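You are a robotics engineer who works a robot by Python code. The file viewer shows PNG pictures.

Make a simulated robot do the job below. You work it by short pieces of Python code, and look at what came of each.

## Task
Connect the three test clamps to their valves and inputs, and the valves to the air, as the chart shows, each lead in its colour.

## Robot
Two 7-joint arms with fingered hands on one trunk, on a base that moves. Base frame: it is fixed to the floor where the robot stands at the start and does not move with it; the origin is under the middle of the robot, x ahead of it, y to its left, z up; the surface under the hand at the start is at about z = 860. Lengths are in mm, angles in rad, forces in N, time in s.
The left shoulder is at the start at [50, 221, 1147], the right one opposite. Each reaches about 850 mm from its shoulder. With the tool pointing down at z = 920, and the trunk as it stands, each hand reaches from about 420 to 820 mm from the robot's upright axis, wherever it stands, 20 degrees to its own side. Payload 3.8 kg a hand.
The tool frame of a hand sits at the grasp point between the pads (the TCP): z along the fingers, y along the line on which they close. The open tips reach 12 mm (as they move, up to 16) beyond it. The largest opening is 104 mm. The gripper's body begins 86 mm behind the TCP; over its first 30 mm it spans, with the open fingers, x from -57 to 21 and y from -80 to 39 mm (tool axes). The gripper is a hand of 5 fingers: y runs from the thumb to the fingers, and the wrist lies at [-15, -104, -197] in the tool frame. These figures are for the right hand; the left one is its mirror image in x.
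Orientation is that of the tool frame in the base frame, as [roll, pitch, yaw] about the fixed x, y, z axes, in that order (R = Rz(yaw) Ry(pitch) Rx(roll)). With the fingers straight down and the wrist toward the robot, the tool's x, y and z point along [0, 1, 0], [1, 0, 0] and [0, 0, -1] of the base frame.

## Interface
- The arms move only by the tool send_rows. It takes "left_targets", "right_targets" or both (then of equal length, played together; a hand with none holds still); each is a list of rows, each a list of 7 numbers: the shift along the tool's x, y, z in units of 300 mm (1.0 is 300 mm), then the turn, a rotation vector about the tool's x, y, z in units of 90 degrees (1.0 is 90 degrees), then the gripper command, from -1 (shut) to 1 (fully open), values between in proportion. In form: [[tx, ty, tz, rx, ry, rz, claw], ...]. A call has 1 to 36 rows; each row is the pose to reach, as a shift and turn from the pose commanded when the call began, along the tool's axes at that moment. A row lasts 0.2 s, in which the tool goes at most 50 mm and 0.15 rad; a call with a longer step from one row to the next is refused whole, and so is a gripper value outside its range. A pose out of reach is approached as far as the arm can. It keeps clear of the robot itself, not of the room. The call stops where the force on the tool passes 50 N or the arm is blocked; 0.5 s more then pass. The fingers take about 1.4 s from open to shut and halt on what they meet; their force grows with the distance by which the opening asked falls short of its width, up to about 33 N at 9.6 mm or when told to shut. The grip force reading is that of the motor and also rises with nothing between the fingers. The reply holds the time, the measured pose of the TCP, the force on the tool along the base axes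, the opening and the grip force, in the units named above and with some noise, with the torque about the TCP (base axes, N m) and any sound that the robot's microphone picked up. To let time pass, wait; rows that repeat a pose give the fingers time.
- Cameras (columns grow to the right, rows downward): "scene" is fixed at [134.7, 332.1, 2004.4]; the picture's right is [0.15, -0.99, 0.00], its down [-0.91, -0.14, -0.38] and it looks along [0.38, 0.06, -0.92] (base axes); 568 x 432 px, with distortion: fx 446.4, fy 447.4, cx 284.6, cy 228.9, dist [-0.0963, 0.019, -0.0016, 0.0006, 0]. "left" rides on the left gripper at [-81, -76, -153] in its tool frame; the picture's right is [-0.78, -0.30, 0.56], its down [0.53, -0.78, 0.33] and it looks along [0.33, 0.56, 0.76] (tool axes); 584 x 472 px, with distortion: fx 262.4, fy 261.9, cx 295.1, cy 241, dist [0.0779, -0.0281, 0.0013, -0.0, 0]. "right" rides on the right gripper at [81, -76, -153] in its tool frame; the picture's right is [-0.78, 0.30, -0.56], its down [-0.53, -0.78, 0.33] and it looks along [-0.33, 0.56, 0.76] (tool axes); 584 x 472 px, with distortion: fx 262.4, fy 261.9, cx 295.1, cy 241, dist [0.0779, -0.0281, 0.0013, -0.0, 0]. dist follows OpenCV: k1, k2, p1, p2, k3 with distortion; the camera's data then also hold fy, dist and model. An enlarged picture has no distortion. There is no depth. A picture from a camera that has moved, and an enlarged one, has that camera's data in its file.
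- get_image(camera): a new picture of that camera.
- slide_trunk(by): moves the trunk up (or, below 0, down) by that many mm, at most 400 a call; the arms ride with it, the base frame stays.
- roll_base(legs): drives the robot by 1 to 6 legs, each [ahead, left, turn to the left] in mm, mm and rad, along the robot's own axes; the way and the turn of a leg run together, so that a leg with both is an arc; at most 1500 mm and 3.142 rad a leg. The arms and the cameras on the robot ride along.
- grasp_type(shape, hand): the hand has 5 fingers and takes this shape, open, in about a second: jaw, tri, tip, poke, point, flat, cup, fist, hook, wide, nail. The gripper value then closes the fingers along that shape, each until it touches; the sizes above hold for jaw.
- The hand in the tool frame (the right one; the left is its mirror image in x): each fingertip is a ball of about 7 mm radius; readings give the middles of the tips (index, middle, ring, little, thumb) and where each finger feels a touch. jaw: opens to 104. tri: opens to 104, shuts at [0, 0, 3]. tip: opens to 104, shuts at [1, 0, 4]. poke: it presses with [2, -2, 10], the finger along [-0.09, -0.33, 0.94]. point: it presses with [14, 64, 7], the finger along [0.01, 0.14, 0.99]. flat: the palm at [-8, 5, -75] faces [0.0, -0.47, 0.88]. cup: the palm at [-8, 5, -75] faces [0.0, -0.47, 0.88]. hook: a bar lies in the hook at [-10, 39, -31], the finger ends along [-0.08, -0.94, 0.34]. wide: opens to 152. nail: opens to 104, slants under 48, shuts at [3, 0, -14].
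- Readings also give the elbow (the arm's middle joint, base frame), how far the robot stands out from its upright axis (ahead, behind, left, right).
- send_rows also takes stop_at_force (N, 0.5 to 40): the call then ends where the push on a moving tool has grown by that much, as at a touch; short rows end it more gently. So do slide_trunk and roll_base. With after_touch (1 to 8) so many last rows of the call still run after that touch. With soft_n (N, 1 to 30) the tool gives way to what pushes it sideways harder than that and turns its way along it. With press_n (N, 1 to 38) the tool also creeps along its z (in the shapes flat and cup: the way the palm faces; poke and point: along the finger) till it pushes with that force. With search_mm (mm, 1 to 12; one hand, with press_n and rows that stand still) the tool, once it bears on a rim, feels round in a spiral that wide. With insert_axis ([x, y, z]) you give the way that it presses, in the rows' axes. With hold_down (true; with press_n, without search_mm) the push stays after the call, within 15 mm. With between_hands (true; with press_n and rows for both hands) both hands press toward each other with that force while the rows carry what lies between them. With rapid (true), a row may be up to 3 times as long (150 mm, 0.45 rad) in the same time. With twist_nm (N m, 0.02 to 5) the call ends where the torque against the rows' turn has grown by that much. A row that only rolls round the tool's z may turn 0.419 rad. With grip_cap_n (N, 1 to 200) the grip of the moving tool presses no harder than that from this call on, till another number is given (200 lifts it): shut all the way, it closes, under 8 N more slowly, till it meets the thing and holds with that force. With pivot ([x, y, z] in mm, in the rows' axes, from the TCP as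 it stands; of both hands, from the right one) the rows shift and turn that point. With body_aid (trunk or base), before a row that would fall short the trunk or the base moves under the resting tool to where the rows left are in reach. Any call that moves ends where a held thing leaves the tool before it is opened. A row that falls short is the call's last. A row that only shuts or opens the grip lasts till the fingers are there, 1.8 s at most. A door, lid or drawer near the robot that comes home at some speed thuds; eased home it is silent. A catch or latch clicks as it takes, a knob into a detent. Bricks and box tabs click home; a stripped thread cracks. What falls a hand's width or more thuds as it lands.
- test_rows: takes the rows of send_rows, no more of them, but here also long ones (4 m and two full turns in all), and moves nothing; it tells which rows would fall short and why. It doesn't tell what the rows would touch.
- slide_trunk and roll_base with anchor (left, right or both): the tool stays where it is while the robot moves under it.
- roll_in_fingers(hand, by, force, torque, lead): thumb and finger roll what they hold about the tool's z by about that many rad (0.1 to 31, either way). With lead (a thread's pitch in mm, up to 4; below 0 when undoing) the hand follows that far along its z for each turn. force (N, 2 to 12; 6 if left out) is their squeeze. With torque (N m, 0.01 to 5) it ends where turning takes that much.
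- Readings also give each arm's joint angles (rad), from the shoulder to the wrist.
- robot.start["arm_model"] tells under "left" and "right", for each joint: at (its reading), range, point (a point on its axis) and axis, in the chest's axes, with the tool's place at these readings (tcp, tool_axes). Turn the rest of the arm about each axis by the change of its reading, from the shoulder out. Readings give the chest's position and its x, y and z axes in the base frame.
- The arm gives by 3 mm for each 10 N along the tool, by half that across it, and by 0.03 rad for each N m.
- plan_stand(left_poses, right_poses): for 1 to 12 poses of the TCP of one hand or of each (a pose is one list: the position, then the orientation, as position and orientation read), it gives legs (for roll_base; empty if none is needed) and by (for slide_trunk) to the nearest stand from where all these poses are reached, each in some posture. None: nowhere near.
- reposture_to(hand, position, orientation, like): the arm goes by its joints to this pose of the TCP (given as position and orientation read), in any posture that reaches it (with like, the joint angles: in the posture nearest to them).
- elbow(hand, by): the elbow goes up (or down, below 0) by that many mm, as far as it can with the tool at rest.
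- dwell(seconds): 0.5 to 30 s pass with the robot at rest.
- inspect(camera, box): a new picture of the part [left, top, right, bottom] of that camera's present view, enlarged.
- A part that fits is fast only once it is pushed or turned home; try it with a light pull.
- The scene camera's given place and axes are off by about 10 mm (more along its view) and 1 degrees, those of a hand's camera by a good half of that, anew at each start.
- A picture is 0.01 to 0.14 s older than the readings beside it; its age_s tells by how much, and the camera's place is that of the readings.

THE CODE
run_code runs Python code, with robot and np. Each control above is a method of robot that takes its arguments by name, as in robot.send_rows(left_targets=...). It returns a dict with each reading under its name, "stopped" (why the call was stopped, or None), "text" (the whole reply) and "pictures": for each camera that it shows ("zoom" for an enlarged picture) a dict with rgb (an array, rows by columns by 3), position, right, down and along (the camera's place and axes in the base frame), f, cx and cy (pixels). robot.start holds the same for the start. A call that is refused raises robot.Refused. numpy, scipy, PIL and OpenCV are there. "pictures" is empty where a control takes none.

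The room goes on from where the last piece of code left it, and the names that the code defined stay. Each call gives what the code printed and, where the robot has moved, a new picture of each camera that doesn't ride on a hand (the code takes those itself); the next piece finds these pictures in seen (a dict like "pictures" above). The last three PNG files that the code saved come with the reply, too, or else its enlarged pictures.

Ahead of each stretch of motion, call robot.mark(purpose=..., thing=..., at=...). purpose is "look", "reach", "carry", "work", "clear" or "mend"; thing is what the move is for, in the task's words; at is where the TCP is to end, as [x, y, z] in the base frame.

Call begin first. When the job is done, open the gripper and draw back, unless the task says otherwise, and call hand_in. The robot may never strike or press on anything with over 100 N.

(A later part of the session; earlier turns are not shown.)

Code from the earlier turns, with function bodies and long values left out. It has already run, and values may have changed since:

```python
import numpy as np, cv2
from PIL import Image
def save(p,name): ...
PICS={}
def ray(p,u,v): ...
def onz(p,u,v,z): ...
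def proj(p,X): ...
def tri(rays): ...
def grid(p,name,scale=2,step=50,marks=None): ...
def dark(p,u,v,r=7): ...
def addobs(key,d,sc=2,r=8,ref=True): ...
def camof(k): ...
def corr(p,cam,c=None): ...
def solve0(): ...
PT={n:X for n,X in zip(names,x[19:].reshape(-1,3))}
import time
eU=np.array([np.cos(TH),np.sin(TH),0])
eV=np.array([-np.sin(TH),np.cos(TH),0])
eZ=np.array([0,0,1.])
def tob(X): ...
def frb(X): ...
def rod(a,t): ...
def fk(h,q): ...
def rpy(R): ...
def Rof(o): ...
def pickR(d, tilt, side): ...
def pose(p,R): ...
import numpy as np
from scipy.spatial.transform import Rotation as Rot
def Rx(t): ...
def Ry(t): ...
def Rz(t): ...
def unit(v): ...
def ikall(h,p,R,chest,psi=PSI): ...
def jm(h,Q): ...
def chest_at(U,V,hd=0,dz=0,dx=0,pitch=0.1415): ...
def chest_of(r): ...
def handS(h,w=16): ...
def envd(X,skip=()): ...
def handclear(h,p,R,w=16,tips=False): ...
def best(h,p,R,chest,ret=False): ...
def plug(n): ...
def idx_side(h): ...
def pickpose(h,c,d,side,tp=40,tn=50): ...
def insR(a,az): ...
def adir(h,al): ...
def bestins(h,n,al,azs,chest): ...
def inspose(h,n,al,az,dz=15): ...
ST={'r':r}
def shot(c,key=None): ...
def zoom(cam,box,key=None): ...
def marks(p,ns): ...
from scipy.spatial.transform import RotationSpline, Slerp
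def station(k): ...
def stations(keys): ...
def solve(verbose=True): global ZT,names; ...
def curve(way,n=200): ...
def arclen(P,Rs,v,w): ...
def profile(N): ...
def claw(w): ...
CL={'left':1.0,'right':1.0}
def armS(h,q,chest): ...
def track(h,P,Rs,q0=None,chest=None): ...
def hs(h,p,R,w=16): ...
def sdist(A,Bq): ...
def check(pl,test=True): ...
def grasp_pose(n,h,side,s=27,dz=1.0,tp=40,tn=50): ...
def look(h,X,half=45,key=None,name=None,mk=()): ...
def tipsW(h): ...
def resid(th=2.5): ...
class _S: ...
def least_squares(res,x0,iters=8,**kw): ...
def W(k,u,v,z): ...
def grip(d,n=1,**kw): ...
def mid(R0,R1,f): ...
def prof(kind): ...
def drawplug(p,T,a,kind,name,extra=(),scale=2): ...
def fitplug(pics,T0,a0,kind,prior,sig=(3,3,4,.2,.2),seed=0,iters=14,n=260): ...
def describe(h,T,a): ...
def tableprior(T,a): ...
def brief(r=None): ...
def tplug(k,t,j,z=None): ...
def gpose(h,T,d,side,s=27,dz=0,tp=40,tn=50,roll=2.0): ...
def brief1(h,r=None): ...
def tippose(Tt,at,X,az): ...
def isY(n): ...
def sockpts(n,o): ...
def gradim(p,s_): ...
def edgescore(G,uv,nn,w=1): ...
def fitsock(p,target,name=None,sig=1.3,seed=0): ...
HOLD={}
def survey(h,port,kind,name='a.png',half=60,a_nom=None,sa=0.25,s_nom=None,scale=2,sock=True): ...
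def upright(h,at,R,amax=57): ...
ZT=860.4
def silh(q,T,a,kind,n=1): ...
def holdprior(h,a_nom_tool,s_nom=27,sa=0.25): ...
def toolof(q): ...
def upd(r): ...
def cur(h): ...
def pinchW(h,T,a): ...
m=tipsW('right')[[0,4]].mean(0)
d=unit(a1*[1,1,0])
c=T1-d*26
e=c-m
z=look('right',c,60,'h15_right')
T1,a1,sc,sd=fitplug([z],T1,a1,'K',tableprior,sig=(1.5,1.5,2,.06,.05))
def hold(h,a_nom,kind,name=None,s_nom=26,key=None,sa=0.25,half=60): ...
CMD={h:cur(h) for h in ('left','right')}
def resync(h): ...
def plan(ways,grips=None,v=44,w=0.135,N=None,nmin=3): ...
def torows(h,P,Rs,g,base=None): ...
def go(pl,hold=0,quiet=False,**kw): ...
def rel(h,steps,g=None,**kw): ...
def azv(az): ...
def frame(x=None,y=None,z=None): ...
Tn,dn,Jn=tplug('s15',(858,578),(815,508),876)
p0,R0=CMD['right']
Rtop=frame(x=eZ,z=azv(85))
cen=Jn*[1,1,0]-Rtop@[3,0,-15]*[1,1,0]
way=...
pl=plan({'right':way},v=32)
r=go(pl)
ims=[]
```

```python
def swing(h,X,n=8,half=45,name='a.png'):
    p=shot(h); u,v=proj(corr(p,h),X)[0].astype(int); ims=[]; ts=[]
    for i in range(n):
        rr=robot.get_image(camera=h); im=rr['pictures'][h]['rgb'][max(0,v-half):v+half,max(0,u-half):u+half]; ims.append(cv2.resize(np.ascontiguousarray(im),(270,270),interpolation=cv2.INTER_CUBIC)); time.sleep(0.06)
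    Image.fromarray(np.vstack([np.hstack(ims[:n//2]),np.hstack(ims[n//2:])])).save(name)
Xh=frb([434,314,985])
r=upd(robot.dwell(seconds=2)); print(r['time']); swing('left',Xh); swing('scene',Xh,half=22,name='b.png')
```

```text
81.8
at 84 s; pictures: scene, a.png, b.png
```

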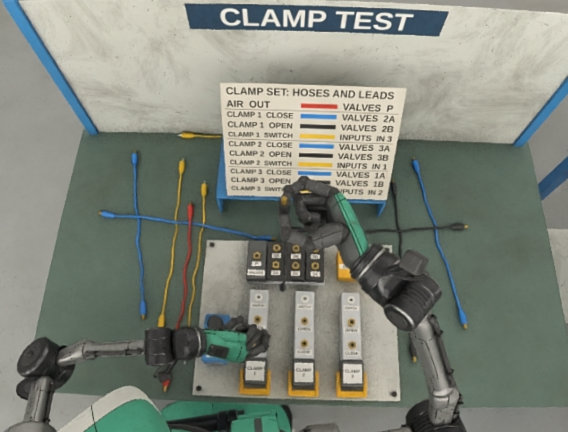

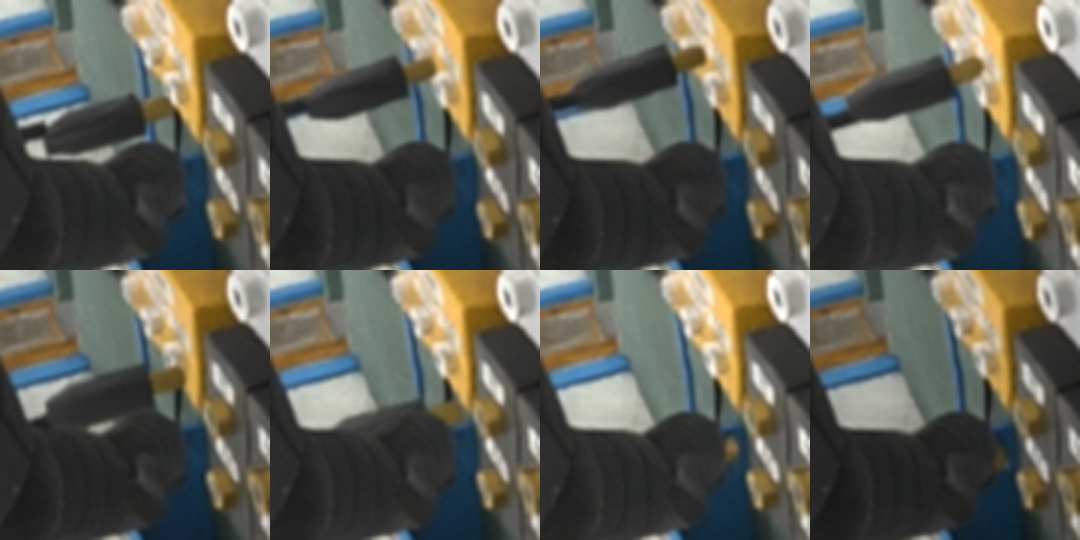

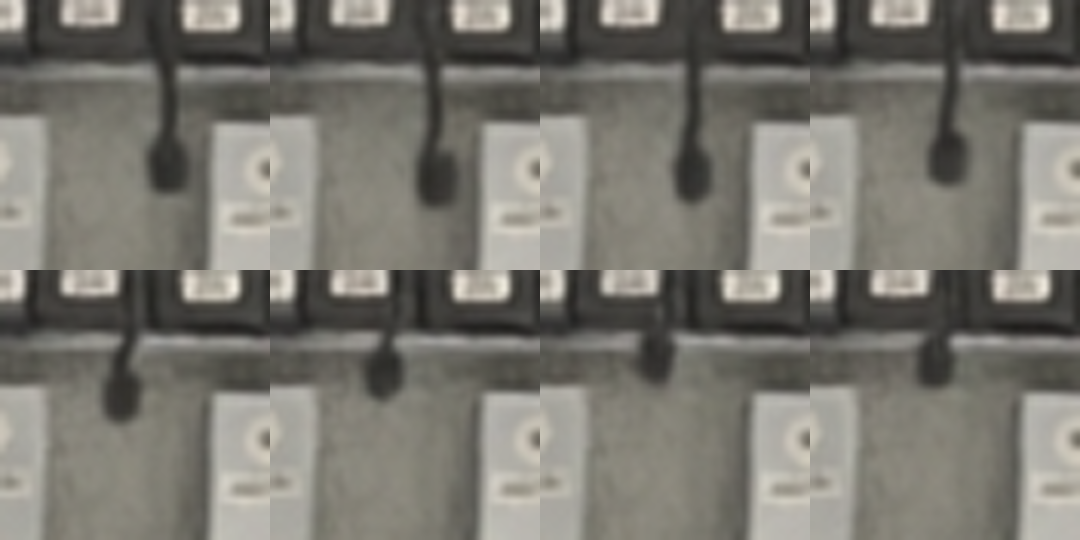

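```python
p=shot('left'); q=corr(p,'left'); u,v=proj(q,Xh)[0].astype(int)
for (x,y) in ((172,106),(170,66),(165,54),(170,67)):
    o,d=ray(q,u-45+x/3,v-45+y/3); t=((Xh-o)@(d*[1,1,0]))/((d*[1,1,0])@d); print(tob(o+d*t))
print('plate',[ (z,tob(W('l6',803,408,z)),tob(W('s9',277,824,z))) for z in (868,870)])
Tt,at=HOLD['right']; p,R=cur('right'); print('junction',tob(p+R@(Tt-at*50)))
```

```text
[428.9 309.8 970. ]
[417.8 301.8 966.9]
[413.9 299.4 967.7]
[418.1 302.  967. ]
plate [(868, array([203.3, 527.5, 868. ]), array([203.3, 528.3, 868. ])), (870, array([204.1, 530.1, 870. ]), array([203.2, 527.9, 870. ]))]
junction [ 433.8  315.  1431.3]
at 87 s; pictures: none, as the robot has not moved
```

```python
pT,RT=CMD['right']; j0=frb([433.8,315,1431.3])
def top(U,V,z): return (pT+frb([U,V,z])-j0,RT)
RLg=insR(adir('left',55),115)
wayR=[top(445,400,1420),top(476,442,1385),top(478,445,1336),top(465,473,1329),top(450,504,1327)]
wayL=[(frb([375,490,1025]),mid(CMD['left'][1],RLg,0.6)),(frb([432,540,950]),RLg)]
pl=plan({'right':wayR,'left':wayL},{'left':claw(40)},v=16); check(pl)
robot.mark(purpose='mend',thing='black lead',at=frb([467,457,893]).round().tolist())
r=go(pl)
z=look('left',frb([470,455,895]),70,'h16_left','a.png'); zs=look('scene',frb([470,455,895]),45,'s16','b.png')
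```

```text
left N 19 clear 15 (25.0, 'knob', [-0.0, 27.0, 3.0]) track (0.29, 0.33, 45) [0.92, 0.38, -0.75, 1.67, 1.83, -1.5, -2.24]
right N 19 clear 0 (99.0, 'table', [0.0, 15.0, 3.0]) track (0.68, 0.18, 45) [1.09, 0.91, -0.17, 2.34, 1.14, -1.06, 2.06]
arm-arm 0 211
every row is in reach
left fingertips at the last pose, as now bent (base frame): [[337.0, 572.0, 941.0], [343.0, 564.0, 955.0], [353.0, 616.0, 1002.0], [354.0, 616.0, 1015.0], [390.0, 600.0, 948.0]]
right fingertips at the last pose, as now bent (base frame): [[399.0, 555.0, 1345.0], [386.0, 509.0, 1333.0], [385.0, 502.0, 1317.0], [384.0, 498.0, 1305.0], [374.0, 552.0, 1344.0]]
["left joints allow a turn about the tool's z of: [1.396, -1.92]", "right joints allow a turn about the tool's z of: [2.094, -0.524]"]
err [ 1.7  0.2 -0.1] 0.006 t 92.3 None [] right [ 452.3  515.  1342.6] F [0.3, -0.1, -0.1] w 9.8 g 12.0 tips [3.1, 10.5, -14.2] [1.9, -13.4, -16.1] touch [[2.6, 6.8, -14.1], [2.4, -8.1, -14.9]]
err [-0.6  0.1 -0. ] 0.008 t 92.3 None [] left [432.3 537.8 950.5] F [1.0, -0.9, 0.4] w 39.3 g 0.0 tips [-8.4, 27.3, 3.8] [-0.3, -28.2, 3.1] touch []
at 92 s; pictures: scene, a.png, b.png
```

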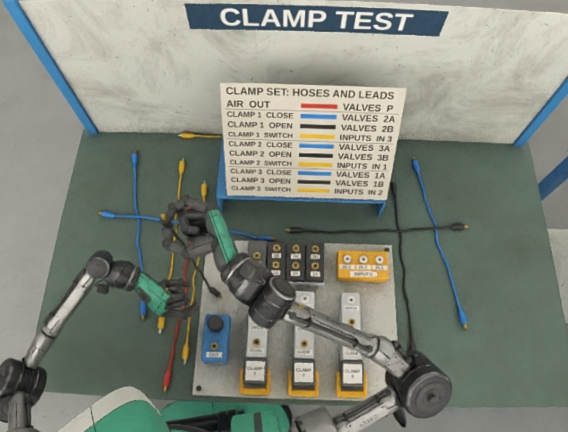

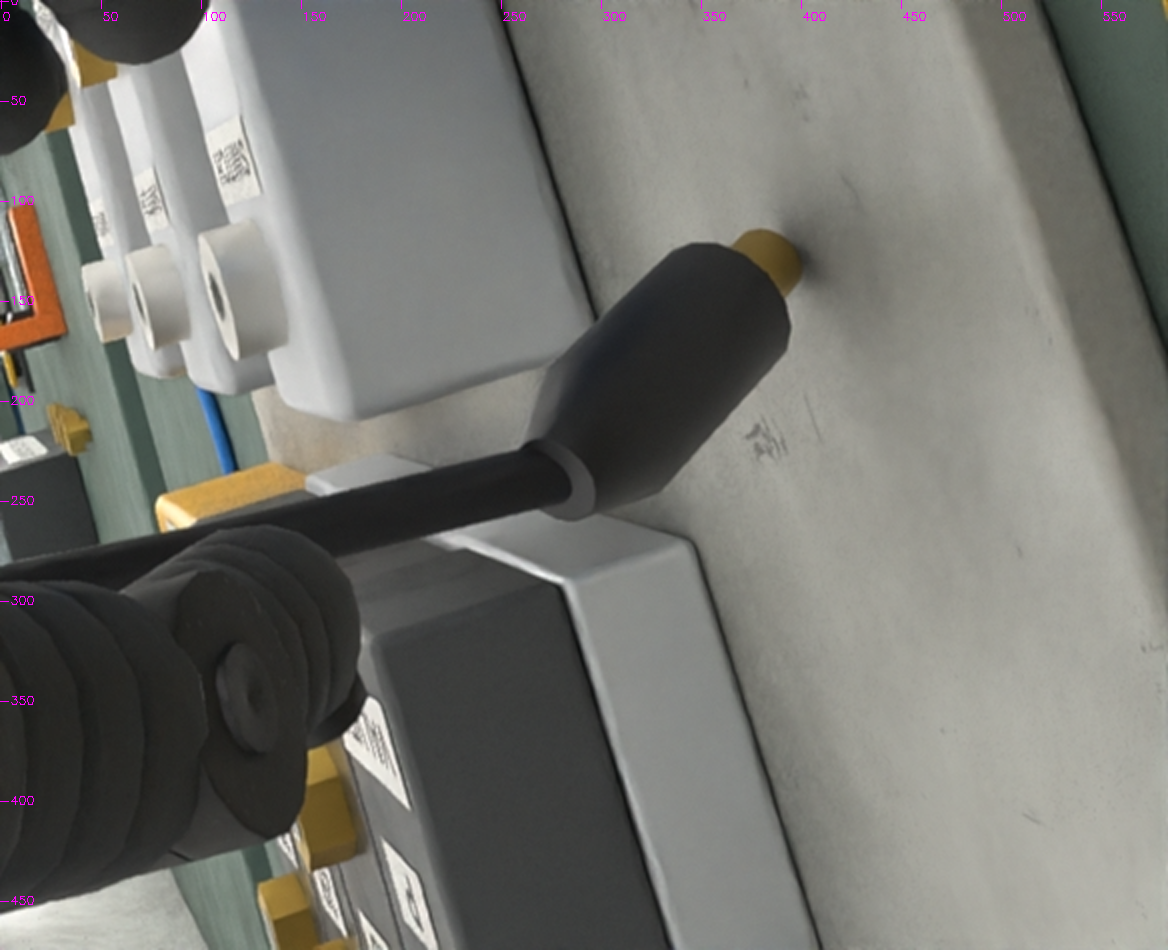

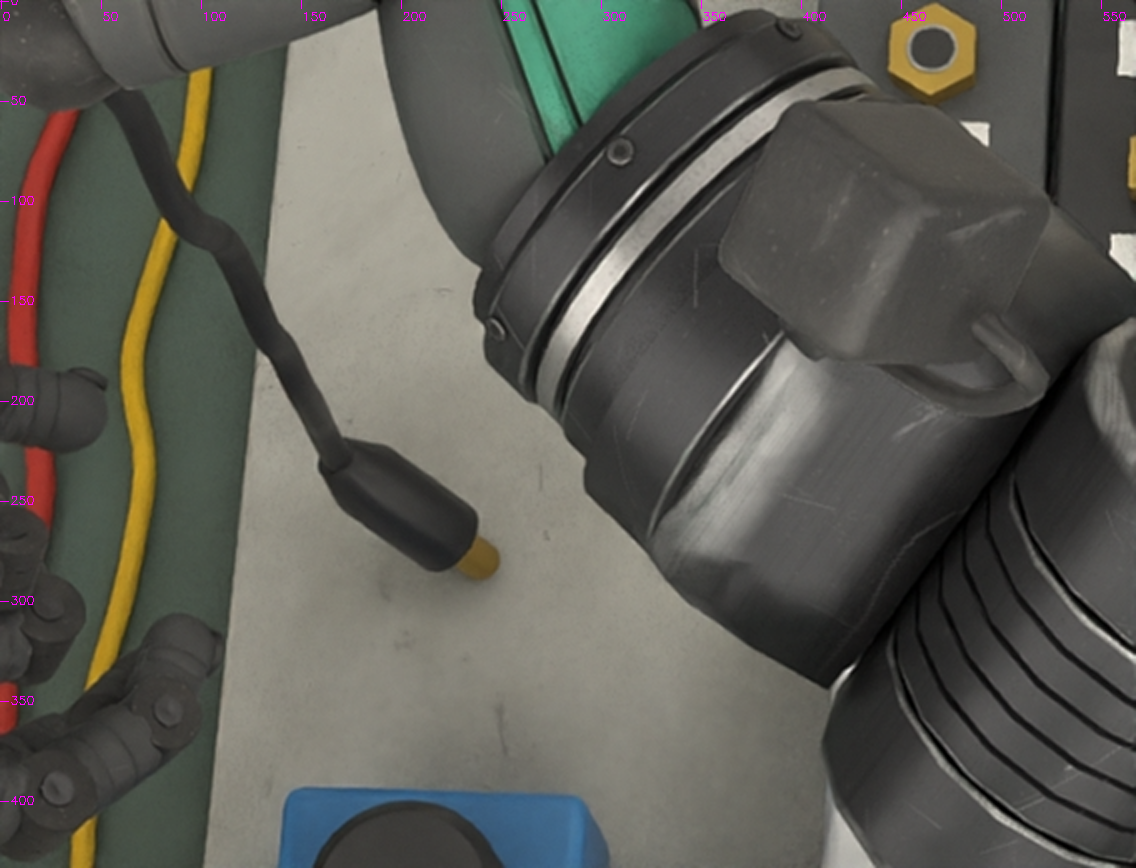

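```python
def RY(k,u,v): return ray(corr(PICS[k],camof(k)),(u+.5)/2-.5,(v+.5)/2-.5)
T,e1=tri([RY('h16_left',770,260),RY('s16',485,563)]); J,e2=tri([RY('h16_left',558,478),RY('s16',335,455)]); print(tob(T),tob(J),e1,e2,np.linalg.norm(T-J))
T1,a1,sc,sd=fitplug([PICS['h16_left'],PICS['s16']],T,T-J,'K',lambda T,a:[0],sig=(1.5,1.5,2,.06,.06)); print(tob(T1),tob(a1).round(2).tolist(),sc,'lean %.0f toward az %.0f'%(np.degrees(np.arccos(-a1[2])),np.degrees(np.arctan2(*tob(-a1)[[1,0]]))))
drawplug(PICS['h16_left'],T1,a1,'K','a.png')
```

```text
[449.1 475.7 872.8] [461.1 502.1 910.5] [0.1557607129973328, 0.1557607129975549] [0.09949821338500672, 0.0994982133849885] 47.53420381446729
[448.8 474.7 871.8] [-0.25, -0.56, -0.79] 98.20147817708383 lean 38 toward az 66
at 92 s; pictures: a.png
```

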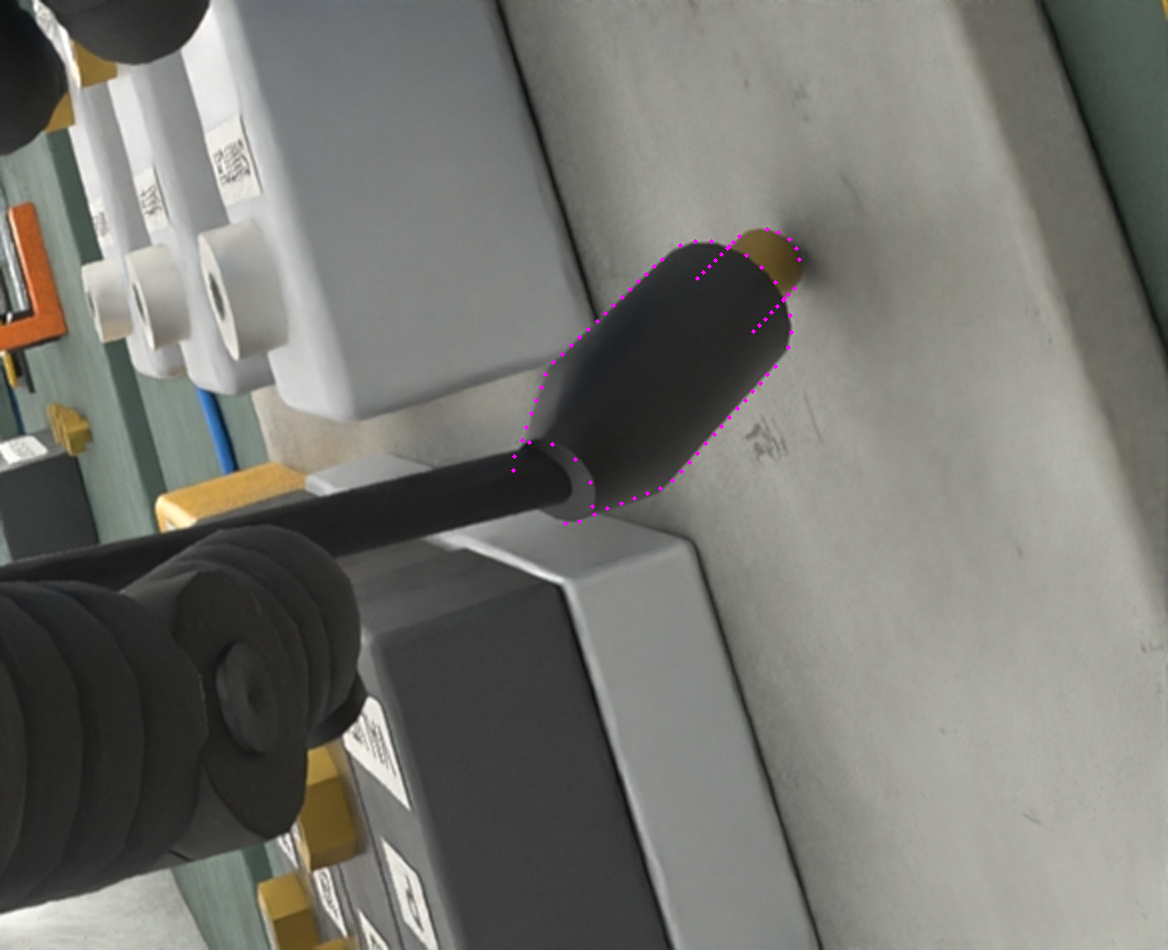

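```python
SHAPE={'left':'tri','right':'nail'}
handS_tip=handS if 'handS_tip' not in globals() else handS_tip
def handS(h,w=16):
    S=handS_tip(h,w); sg=idx_side(h)
    if SHAPE[h]=='tri':
        I=S[:5].copy(); S[:5,0]=sg*np.array([8.5,8.5,9,9.5,10]); I[:,0]=-sg*np.array([8.5,9,9.5,10,11]); S=np.r_[np.delete(S,[13,14,15],0),I]
    if SHAPE[h]=='nail':
        o=w/2+7; S[:4]=[(2*sg,o,-14,7.5),(2*sg,o+11,-20,8),(3*sg,o+22,-30,9),(5*sg,o+25,-46,10)]; S[6:10]=[(2*sg,-o,-15,8),(2*sg,-o-12,-21,9),(2*sg,-o-24,-30,10),(2*sg,-o-31,-48,12)]
    return S
def handclear(h,p,R,w=16,tips=False):
    S=handS(h,w); X=S[:,:3]@R.T+p; D,N=envd(X); D=D-S[:,3:4]
    if not tips: D[S[:,2]>(-22 if SHAPE[h]=='nail' else -15),0]=99
    i,j=np.unravel_index(D.argmin(),D.shape); return round(float(D[i,j]),1),N[j],S[i,:3].tolist()
def axisR(h,at,aw,phi):
    """hand orientation with tool direction at along world aw; phi rolls about it (0: hand's -z side toward up)"""
    at=unit(at); aw=unit(aw); u=unit(np.array([0,1.,0])-at*at[1]); Ft=np.stack([at,u,np.cross(at,u)],1)
    v=unit(np.cross(eZ,aw)); v=Rot.from_rotvec(aw*np.radians(phi)).apply(v); return np.stack([aw,v,np.cross(aw,v)],1)@Ft.T
def cabS(A,Bp,r=3,n=60,skip=8): 
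    L=np.linalg.norm(Bp-A); t=np.linspace(skip/L,1,n); return np.c_[A+np.outer(t,Bp-A),np.full(n,r)]
Jt=cur('right')[0]+cur('right')[1]@(HOLD['right'][0]-HOLD['right'][1]*50); cab=cabS(T1-a1*50,Jt); ch=chest_of(ST['r'])
for al in (10,20,30):
    for phi in range(0,360,15):
        R=axisR('left',adir('left',al),a1,phi); p=T1-a1*28-R@[0,0,3]
        b=best('left',p,R,ch); hc=handclear('left',p,R,36); cc=sdist(hs('left',p,R,16),cab)
        if b>0.1 and hc[0]>3 and cc>-3: print(al,phi,round(b,2),hc,round(cc),'z',tob(R[:,2]).round(2).tolist(),'y',tob(R[:,1]).round(2).tolist(),'turn %.2f'%Rot.from_matrix(R.T@cur('left')[1]).magnitude())
```

```text
10 0 0.67 (15.0, 'plate', [8.5, 25.0, 3.0]) 14 z [-0.19, -0.43, -0.88] y [0.92, -0.4, 0.0] turn 2.52
10 15 0.69 (15.0, 'plate', [-0.0, -25.0, 3.0]) 7 z [-0.15, -0.45, -0.88] y [0.8, -0.57, 0.16] turn 2.27
10 30 0.75 (11.3, 'plate', [-0.0, -25.0, 3.0]) 0 z [-0.11, -0.48, -0.87] y [0.64, -0.71, 0.31] turn 2.02
10 225 0.13 (3.3, 'plate', [-8.5, 25.0, 3.0]) -1 z [-0.39, -0.59, -0.7] y [-0.42, 0.79, -0.43] turn 1.52
10 330 0.75 (8.0, 'plate', [8.5, 25.0, 3.0]) 3 z [-0.27, -0.41, -0.87] y [0.95, 0.02, -0.31] turn 3.02
10 345 0.69 (11.2, 'plate', [8.5, 25.0, 3.0]) 13 z [-0.23, -0.41, -0.88] y [0.97, -0.2, -0.16] turn 2.77
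20 15 0.63 (15.0, 'plate', [-0.0, -25.0, 3.0]) 0 z [-0.04, -0.32, -0.94] y [0.8, -0.57, 0.16] turn 2.22
20 345 0.72 (12.5, 'plate', [8.5, 25.0, 3.0]) -2 z [-0.21, -0.25, -0.94] y [0.97, -0.2, -0.16] turn 2.73
at 92 s; pictures: none, as the robot has not moved
```

```python
Rg=axisR('left',adir('left',14),a1,8); pg=T1-a1*29-Rg@[0,-0.5,3]
p0,R0=CMD['left']; pre=pg-a1*30+azv(66)*8
way=[(frb([462,565,975]),mid(R0,Rg,0.55)),(pre+azv(66)*18+[0,0,14],mid(R0,Rg,0.95)),(pre,Rg)]
pl=plan({'left':way},{'left':claw(34)},v=30); check(pl)
def cabcheck(pl,h,cab): 
    P,Rs,g=pl[h]; return [round(sdist(hs(h,P[i],Rs[i].as_matrix(),max(16,(g[i]+1)*52)),cab)) for i in range(len(P))]
print(cabcheck(pl,'left',np.r_[cab,cabS(T1,T1-a1*45,8,8)]))
for az in (-20,-45,-70,-95):
    R=frame(z=-eZ,y=azv(az)); R=upright('left',adir('left',14),R); print(az,best('left',PT['C1O']+[0,0,20],R,ch).round(2),handclear('left',PT['C1O']+[0,0,20],R))
```

```text
left N 20 clear 0 (30.8, 'knob', [8.5, 26.78571428571429, 3.0]) track (0.51, 0.45, 48) [0.91, 0.35, -0.88, 1.86, 0.95, -1.2, 0.49]
arm-arm 19 203
every row is in reach
left fingertips at the last pose, as now bent (base frame): [[422.0, 548.0, 923.0], [429.0, 562.0, 916.0], [409.0, 612.0, 961.0], [413.0, 625.0, 962.0], [375.0, 577.0, 916.0]]
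[38, 39, 35, 31, 29, 27, 26, 26, 27, 28, 26, 25, 23, 23, 22, 21, 20, 20, 15, 14]
-20 0.15 (10.1, 'clamp', [-8.5, 15.0, 3.0])
-45 0.3 (10.1, 'clamp', [-8.5, 15.0, 3.0])
-70 0.43 (10.1, 'clamp', [-8.5, 15.0, 3.0])
-95 0.48 (10.1, 'clamp', [-8.5, 15.0, 3.0])
at 92 s; pictures: scene
```

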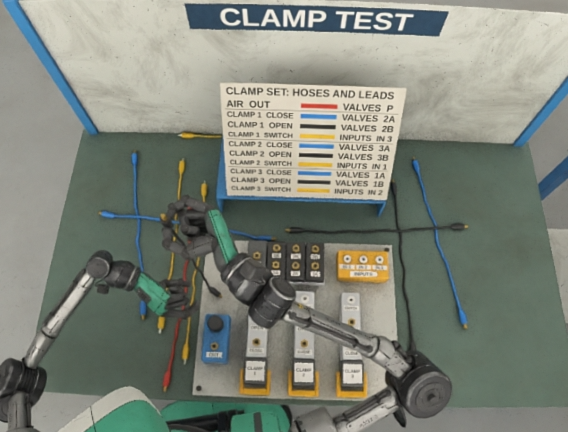

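```python
pl=plan({'left':way+[(pg,Rg)]},{'left':claw(34)},v=28); print(cabcheck(pl,'left',np.r_[cab,cabS(T1,T1-a1*45,8,8)])[-8:])
r=go(pl); print(r['left_fingertips'])
z=look('left',T1-a1*22,60,'h17_left'); T2,a2,sc,sd=fitplug([z],T1,a1,'K',lambda T,a:list((T-T1)/1.5)+list((a-a1)/0.05),sig=(1.5,1.5,1.5,.05,.05)); describe('left',T2,a2); drawplug(z,T2,a2,'K','a.png',tipsW('left')[[0,1,4]])
```

```text
[22, 21, 20, 20, 17, 10, 9, 9]
["left joints allow a turn about the tool's z of: [2.967, -2.793]"]
err [ 0.8 -0.8  1.7] 0.003 t 97.2 None [] left [456.4 491.9 896.2] F [-0.1, 0.6, 0.6] w 33.9 g 0.1 tips [-7.9, 24.0, 3.5] [0.1, -25.5, 3.0] touch []
[[-7.9, 24.0, 3.5], [10.0, 24.0, 3.7], [25.1, -7.3, -55.9], [36.3, -8.3, -62.5], [0.1, -25.5, 3.0]]
left tip(tool) [-7.9 -0.2 30.8] alpha 11.4 ay 8.3 pinch s 27.6 off [ 1.4 -3.5  0.8] tip(bench) [447.9 474.8 870.9] tilt 37.4
at 97 s; pictures: scene, a.png
```

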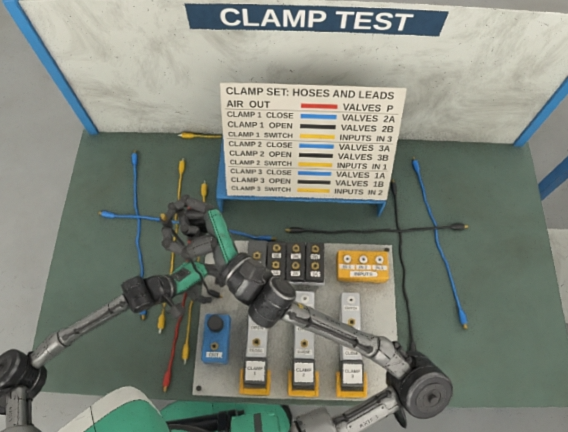

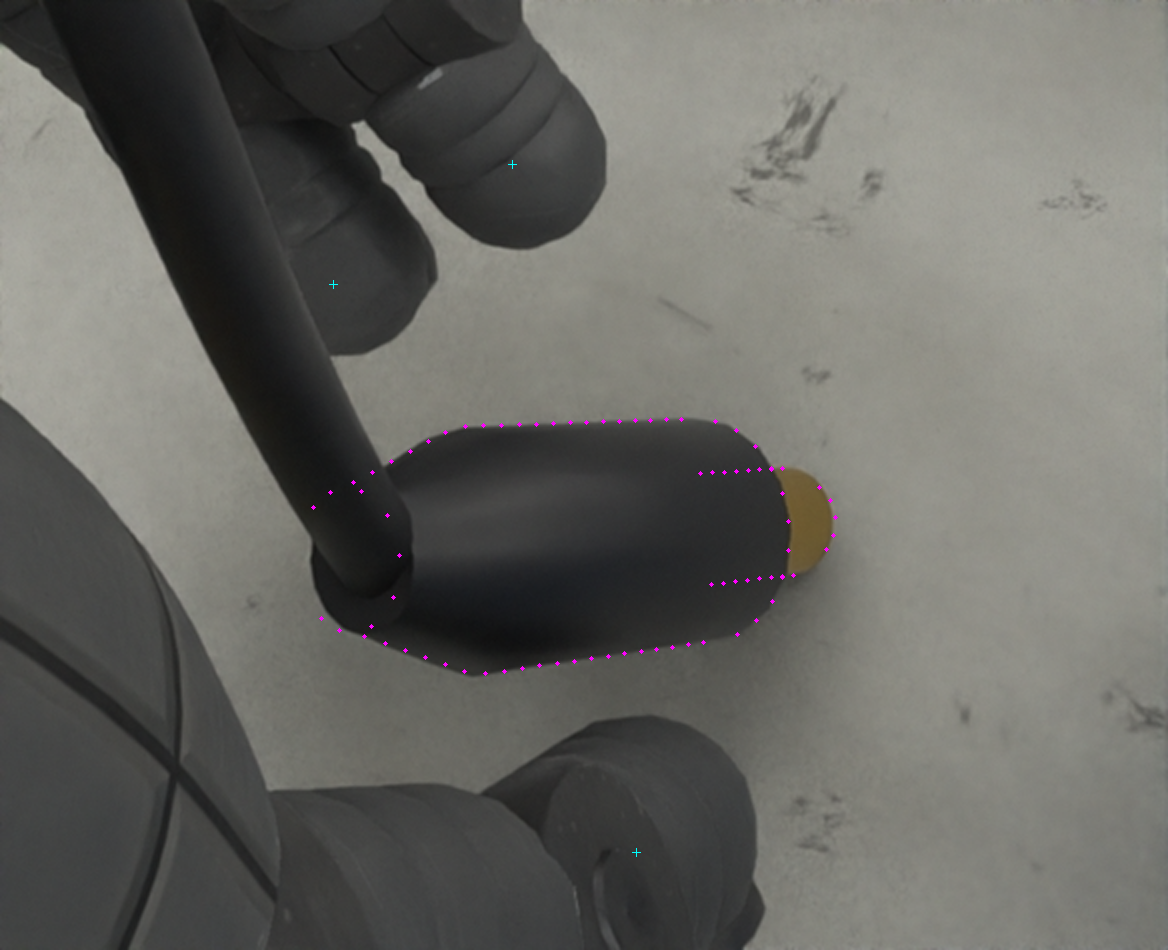

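```python
def pinchT(h):
    t=np.array(ST['r'][h+'_fingertips'])
    return ((t[0]+t[1])/2 if SHAPE[h]=='tri' else t[0]),t[4]
def holdprior(h,a_nom_tool,s_nom=27,sa=0.25):
    p,R=cur(h); f,t=pinchT(h); f=p+R@f; t=p+R@t; m=(f+t)/2; y=unit(f-t); an=R@a_nom_tool; an=unit(an-y*(an@y)); k=np.cross(an,y)
    if k@R[:,2]<0: k=-k
    k0={'tri':0,'nail':1.0,'tip':2.0}[SHAPE[h]]; y0=1.2 if SHAPE[h]=='tri' else 0
    def prior(T,a):
        s=(T-m)@a; c=T-a*s-m
        return [(c@y-y0)/0.7,(c@k-k0)/1.5,(a@y)/0.12,(a@k)/sa,(s-s_nom)/4]
    return m+k*k0+y*y0+an*s_nom,an,prior
def describe(h,T,a):
    p,R=cur(h); Tt=R.T@(T-p); at=R.T@a; m=np.mean(pinchT(h),0); s=(Tt-m)@at
    print(h,'tip(tool)',Tt,'alpha %.1f'%np.degrees(np.arctan2(at[0]*idx_side(h),at[2])),'ay %.1f'%np.degrees(np.arcsin(at[1])),'s %.1f'%s,'off',Tt-at*s-m,'tip(bench)',tob(T),'tilt %.1f'%np.degrees(np.arccos(-a[2])))
    return Tt,at
p,R=cur('left'); R2=Rot.from_rotvec(R[:,0]*-np.radians(6)).as_matrix()@R; print((R2.T@a2).round(2).tolist())
p2=T2-a2*29-R2@[0.5,0,3]
pl=plan({'left':[(p2,R2)]},{'left':claw(26)},v=5); r=go(pl)
def close(h,cap,**kw):
    r=upd(robot.send_rows(**{h+'_targets':[[0,0,0,0,0,0,-1]]},grip_cap_n=cap,**kw)); CL[h]=-1; brief1(h); return r
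r=close('left',18); print(r['left_fingertips'])
hold('left',R2.T@a2,'K','a.png',s_nom=29)
```

```text
[-0.2, 0.04, 0.98]
["left joints allow a turn about the tool's z of: [3.316, -2.443]"]
err [ 1.3  0.5 -0. ] 0.004 t 98.5 None [] left [448.6 492.3 896.3] F [0.0, -0.2, 0.6] w 24.8 g 0.0 tips [-8.8, 19.8, 4.4] [-0.5, -20.3, 3.1] touch []
t 99.9 None [] left [448.6 492.2 896.4] F [-0.7, -0.3, 0.6] w 10.4 g 12.0 tips [-9.0, 9.3, 4.1] [-0.6, -12.6, 1.5] touch [[-5.1, 6.8, 4.3], [6.0, 6.7, 3.0], [-0.3, -6.6, 2.2]]
[[-9.0, 9.3, 4.1], [8.2, 10.9, 2.3], [24.6, -7.0, -57.9], [35.7, -8.1, -63.4], [-0.6, -12.6, 1.5]]
score 29 left tip(tool) [-3.8  1.3 28.4] alpha 9.2 ay 1.2 s 26.3 off [0.9 1.9 0.1] tip(bench) [447.4 476.7 873.3] tilt 34.9
at 100 s; pictures: scene, a.png
```

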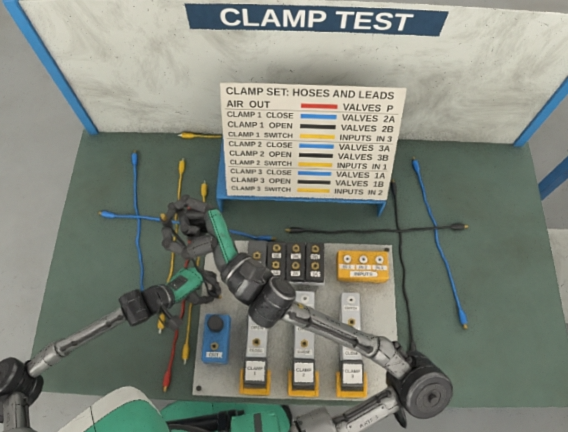

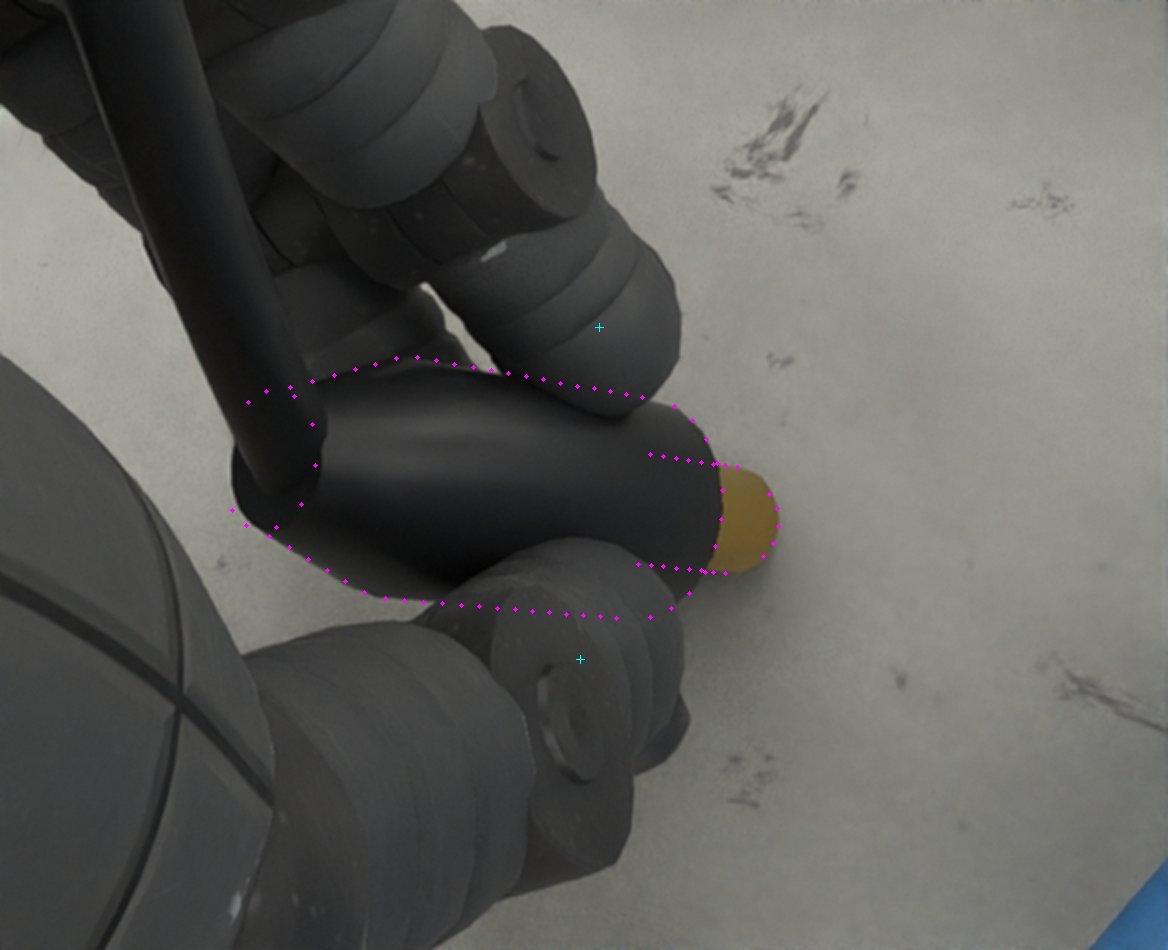

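```python
def vertR(h,at,yaz):
    return upright(h,at,frame(z=-eZ,y=azv(yaz)),80)
Tt,at=HOLD['left']; R1=vertR('left',at,-50); p1=PT['C1O']+[0,0,14]-R1@Tt; p0,R0=CMD['left']
wayL=[(p0+frb([0,0,55]),mid(R0,R1,0.25)),(frb([420,425,985]),mid(R0,R1,0.8)),(p1,R1)]
RT2=frame(x=eZ,z=azv(115)); pT,RT=CMD['right']
wayR=[(frb([420,400,1330]),mid(RT,RT2,0.4)),(frb([370,215,1250]),RT2)]
pl=plan({'left':wayL,'right':wayR},v=30); check(pl)
def span(pl):
    out=[]
    N=len(next(iter(pl.values()))[0]); J={}
    for h in ('left','right'):
        Tt,at=HOLD[h]; j=Tt-at*50
        J[h]=pl[h][0]+pl[h][1].apply(j) if h in pl else np.tile(cur(h)[0]+cur(h)[1]@j,(N,1))
    return np.linalg.norm(J['left']-J['right'],axis=1).round().astype(int).tolist()
print(span(pl))
```

```text
left N 14 clear 0 (21.0, 'plate', [-0.0, -15.0, 3.0]) track (0.12, 0.35, 87) [1.59, -0.05, -1.46, 1.79, 0.94, -1.36, 0.74]
right N 14 clear 0 (99.0, 'table', [2.0, 15.0, -14.0]) track (1.42, 0.18, 24) [0.06, 0.96, 1.0, 1.79, 2.5, -1.61, 0.85]
arm-arm 13 127
every row is in reach
left fingertips at the last pose, as now bent (base frame): [[335.0, 406.0, 957.0], [348.0, 417.0, 961.0], [340.0, 433.0, 1024.0], [346.0, 440.0, 1032.0], [324.0, 427.0, 961.0]]
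right fingertips at the last pose, as now bent (base frame): [[357.0, 252.0, 1253.0], [369.0, 207.0, 1241.0], [371.0, 200.0, 1225.0], [373.0, 196.0, 1213.0], [337.0, 238.0, 1252.0]]
[406, 392, 374, 359, 349, 340, 330, 321, 313, 307, 305, 304, 304, 304]
at 100 s; pictures: scene
```

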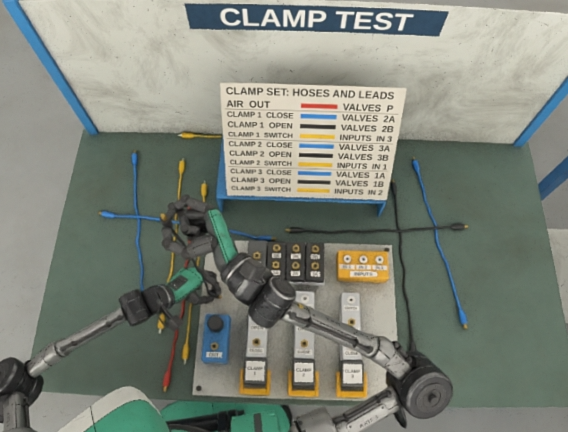

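```python
wayR=[(frb([420,400,1335]),mid(RT,RT2,0.4)),(frb([370,215,1290]),RT2)]
pl=plan({'left':wayL,'right':wayR},v=30)
robot.mark(purpose='carry',thing='black lead',at=(p1-[0,0,27]).round().tolist())
r=go(pl)
def survey(h,port,kind,name='a.png',half=55,a_nom=None,sa=0.15,s_nom=None,scale=2,sock=True):
    p,R=cur(h); Tt,at=HOLD[h]; m=np.mean(pinchT(h),0)
    z=look(h,(2*(p+R@Tt)+PT[port]+p+R@m)/4,half); PICS['last_'+h]=z
    T0,a0,pr=holdprior(h,at if a_nom is None else a_nom,s_nom or float((Tt-m)@at),sa); T,a,sc,sd=fitplug([z],T0,a0,kind,pr,sig=(2,2,3,.12,.12)); print('score %.0f'%sc,end=' ')
    HOLD[h]=describe(h,T,a); sh,uv=fitsock(z,port) if sock else (np.zeros(3),[]); X=PT[port]+sh
    im=drawplug(z,T,a,kind,None,scale=scale)
    for u,v in uv: cv2.circle(im,(int(round((u+.5)*scale-.5)),int(round((v+.5)*scale-.5))),1,(0,255,255),-1)
    if name: Image.fromarray(im).save(name)
    view=unit((X-corr(z,h)['position'])*[1,1,0]); e=T-X
    print('  socket shift',tob(sh),' tip-hole (bench)',tob(e),' depth %.1f lateral %.1f'%(e@view,e@np.cross(eZ,view)),' axis',tob(a).round(2).tolist())
    return T,a,X
T,a,X=survey('left','C1O','K')
```

```text
["left joints allow a turn about the tool's z of: [1.745, -1.047]", "right joints allow a turn about the tool's z of: [1.047, -0.349]"]
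err [ 3.   1.1 -2.1] 0.006 t 103.2 None [] left [381.4 372.9 964.1] F [0.1, 0.5, -0.6] w 8.5 g 12.8 tips [-9.0, 9.3, 4.1] [-0.4, -11.7, 2.1] touch [[-5.2, 4.9, 3.6], [5.9, 6.6, 3.5], [0.5, -6.8, 2.3]]
err [2.3 0.7 1.1] 0.004 t 103.2 None [] right [ 368.7  214.6 1291.7] F [0.0, 0.2, -0.5] w 9.7 g 12.2 tips [3.1, 10.5, -14.2] [1.9, -13.4, -16.1] touch [[3.0, 7.3, -13.8], [1.9, -8.2, -15.2]]
score 30 left tip(tool) [-1.9  1.2 29. ] alpha 6.2 ay 1.1 s 26.4 off [0.9 1.7 0.1] tip(bench) [382.4 375.8 935.9] tilt 3.1
  socket shift [0.1 0.2 0.5]  tip-hole (bench) [-1.6 -0.  15.4]  depth -1.6 lateral 0.2  axis [0.04, 0.04, -1.0]
at 103 s; pictures: scene, a.png
```

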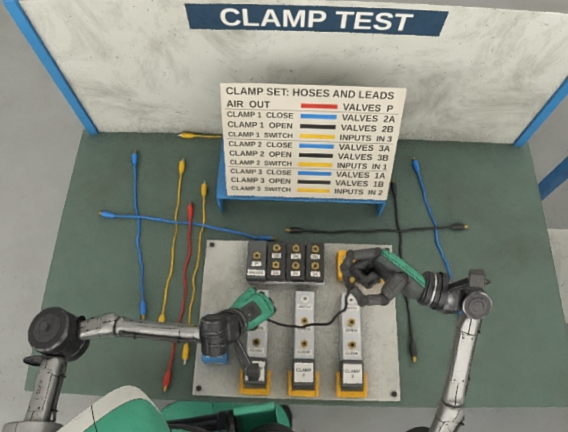

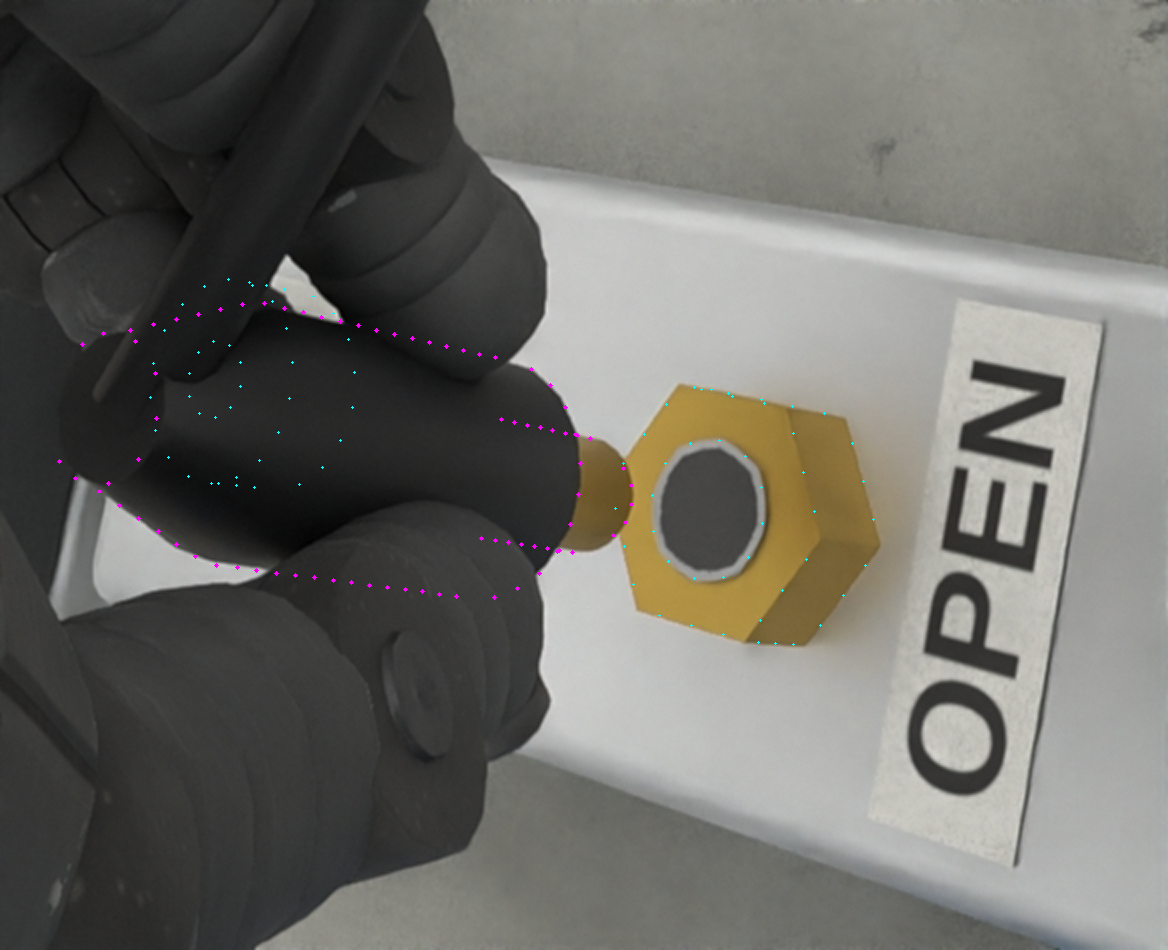

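```python
def toward(h,p1,R1):
    """command that takes the measured pose to (p1,R1)"""
    p,R=cur(h); return CMD[h][0]+p1-p, R1@R.T@CMD[h][1]
Tt,at=HOLD['left']; R1=upright('left',at,cur('left')[1],80)
robot.mark(purpose='work',thing='black lead into CLAMP 1 OPEN',at=(X-[0,0,13]-R1@Tt).round().tolist())
pl=plan({'left':[toward('left',X+[0,0,6]-R1@Tt,R1),toward('left',X+[0,0,-2]-R1@Tt,R1)]},v=4); r=go(pl,stop_at_force=4,hold=2)
def depth(h): p,R=cur(h); return tob(p+R@HOLD[h][0]-X)
print(depth('left'),r.get('left_ft_force'))
T,a,X=survey('left','C1O','K')
```

```text
["left joints allow a turn about the tool's z of: [1.745, -1.222]"]
err [ 2.6  0.3 -5.2] 0.007 t 105.2 stopped in row 7 (left hand): the force on the tool changed by as much as was asked; the commanded pose now lies on the row's line, as far along as the tool got [] left [385.  375.1 949.2] F [0.3, 0.8, -1.3] w 7.1 g 17.0 tips [-9.6, 8.0, 3.4] [-0.3, -10.8, 1.6] touch [[-6.3, 5.8, 4.3], [5.7, 8.1, 3.5], [0.8, -5.5, 2.8]]
[0.5 0.8 1.1] [0.3, 0.8, -1.3]
score 26 left tip(tool) [-5.6 -1.4 26.6] alpha 13.8 ay -6.1 s 24.5 off [0.6 1.7 0.3] tip(bench) [379.8 376.1 923.6] tilt 10.5
  socket shift [ 0.  -0.   0.6]  tip-hole (bench) [-4.1  0.6  3. ]  depth -4.0 lateral 0.8  axis [-0.18, 0.01, -0.98]
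at 105 s; pictures: scene, a.png
```

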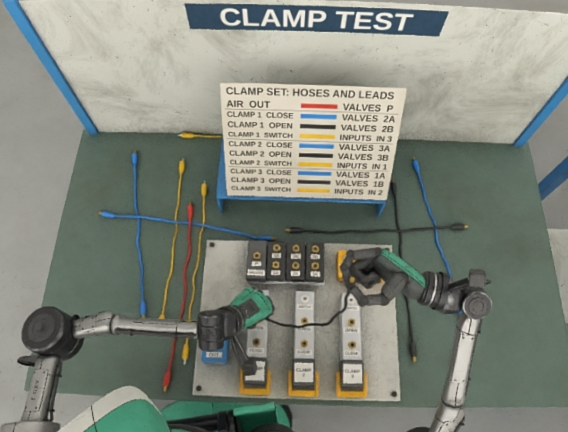

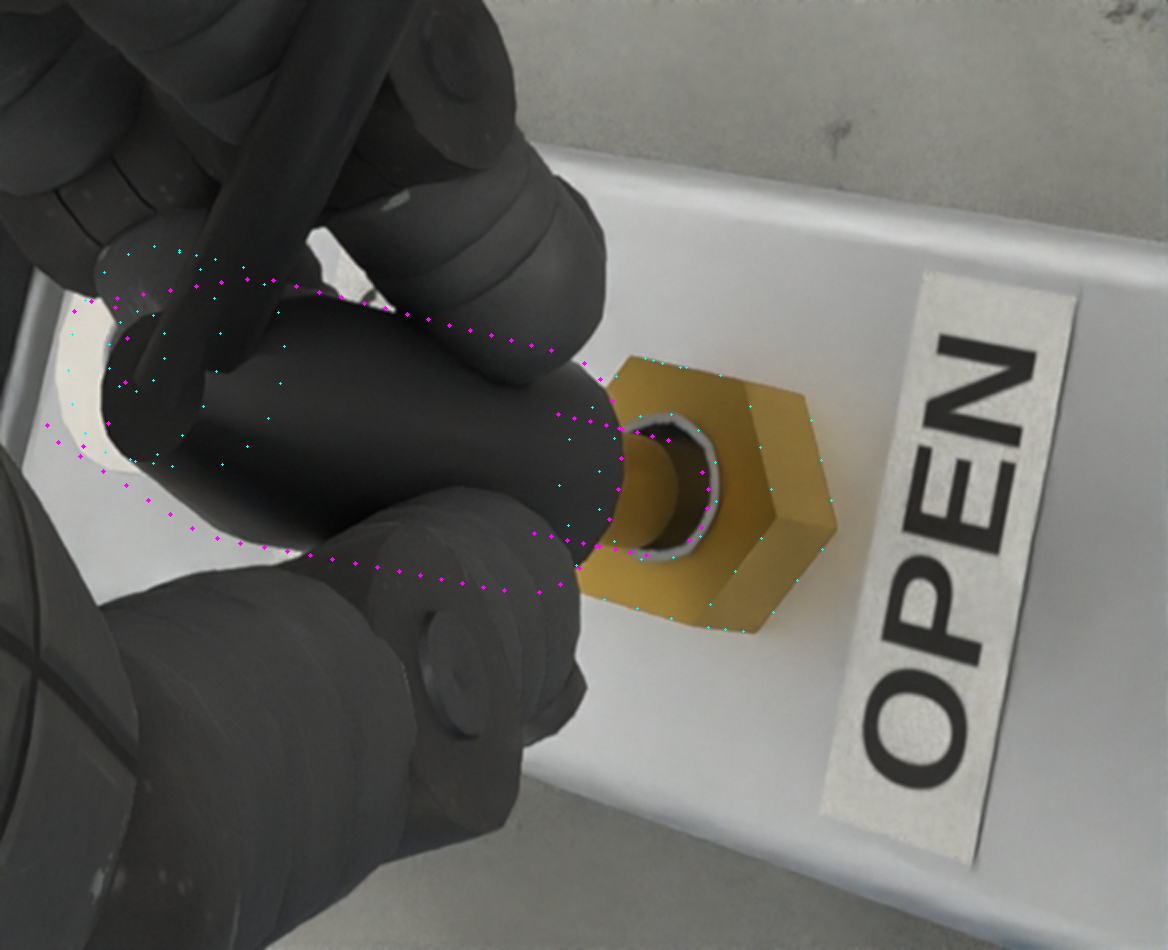

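```python
HOLD['left']=(Tt,at)
def step(h,d,**kw):
    p,R=CMD[h]; P=p+np.array([np.array(d,float)*f for f in (0.6,1,1)]); r=upd(robot.send_rows(**{h+'_targets':torows(h,P,Rot.from_matrix([R]*3),np.full(3,CL[h]))},**kw))
    CMD[h]=(P[-1],R)
    if r['stopped']: resync(h)
    print('tip',depth(h),'F',tob(r[h+'_ft_force']),'g',r[h+'_grip_force'],r['stopped'],[l for l in r['text'].split('\n') if l.startswith('heard') or 'mean' in l],[t for t in (r.get(h+'_touch') or []) if t is not None]); return r
r=step('left',frb([-0.4,-0.7,-2]))
for i in range(3):
    if r['left_ft_force'][2]>7: break
    r=step('left',[0,0,-1.7])
z=look('left',X+[0,0,12],55,None,'a.png')
```

```text
tip [-0.2 -0.1 -1. ] F [-0.2 -1.2  0.5] g 12.7 None [] [[-4.9, 6.4, 4.4], [5.0, 7.7, 4.2], [1.3, -6.2, 3.3]]
tip [-0.8 -0.2 -2.8] F [-0.5 -1.8  1.7] g 13.3 None [] [[-5.2, 5.8, 5.3], [6.6, 8.6, 4.6], [0.9, -7.3, 3.2]]
tip [-0.1 -0.5 -2.1] F [ 0.9 -0.   3.1] g 18.2 None [] [[-6.1, 4.9, 5.3], [6.1, 6.8, 4.3], [0.6, -5.9, 3.9]]
tip [ 0.3 -0.2 -2.8] F [-1.3  0.4  4.4] g 18.3 None [] [[-7.3, 4.1, 5.0], [6.9, 8.3, 4.1], [0.9, -6.1, 2.7]]
at 109 s; pictures: scene, a.png
```

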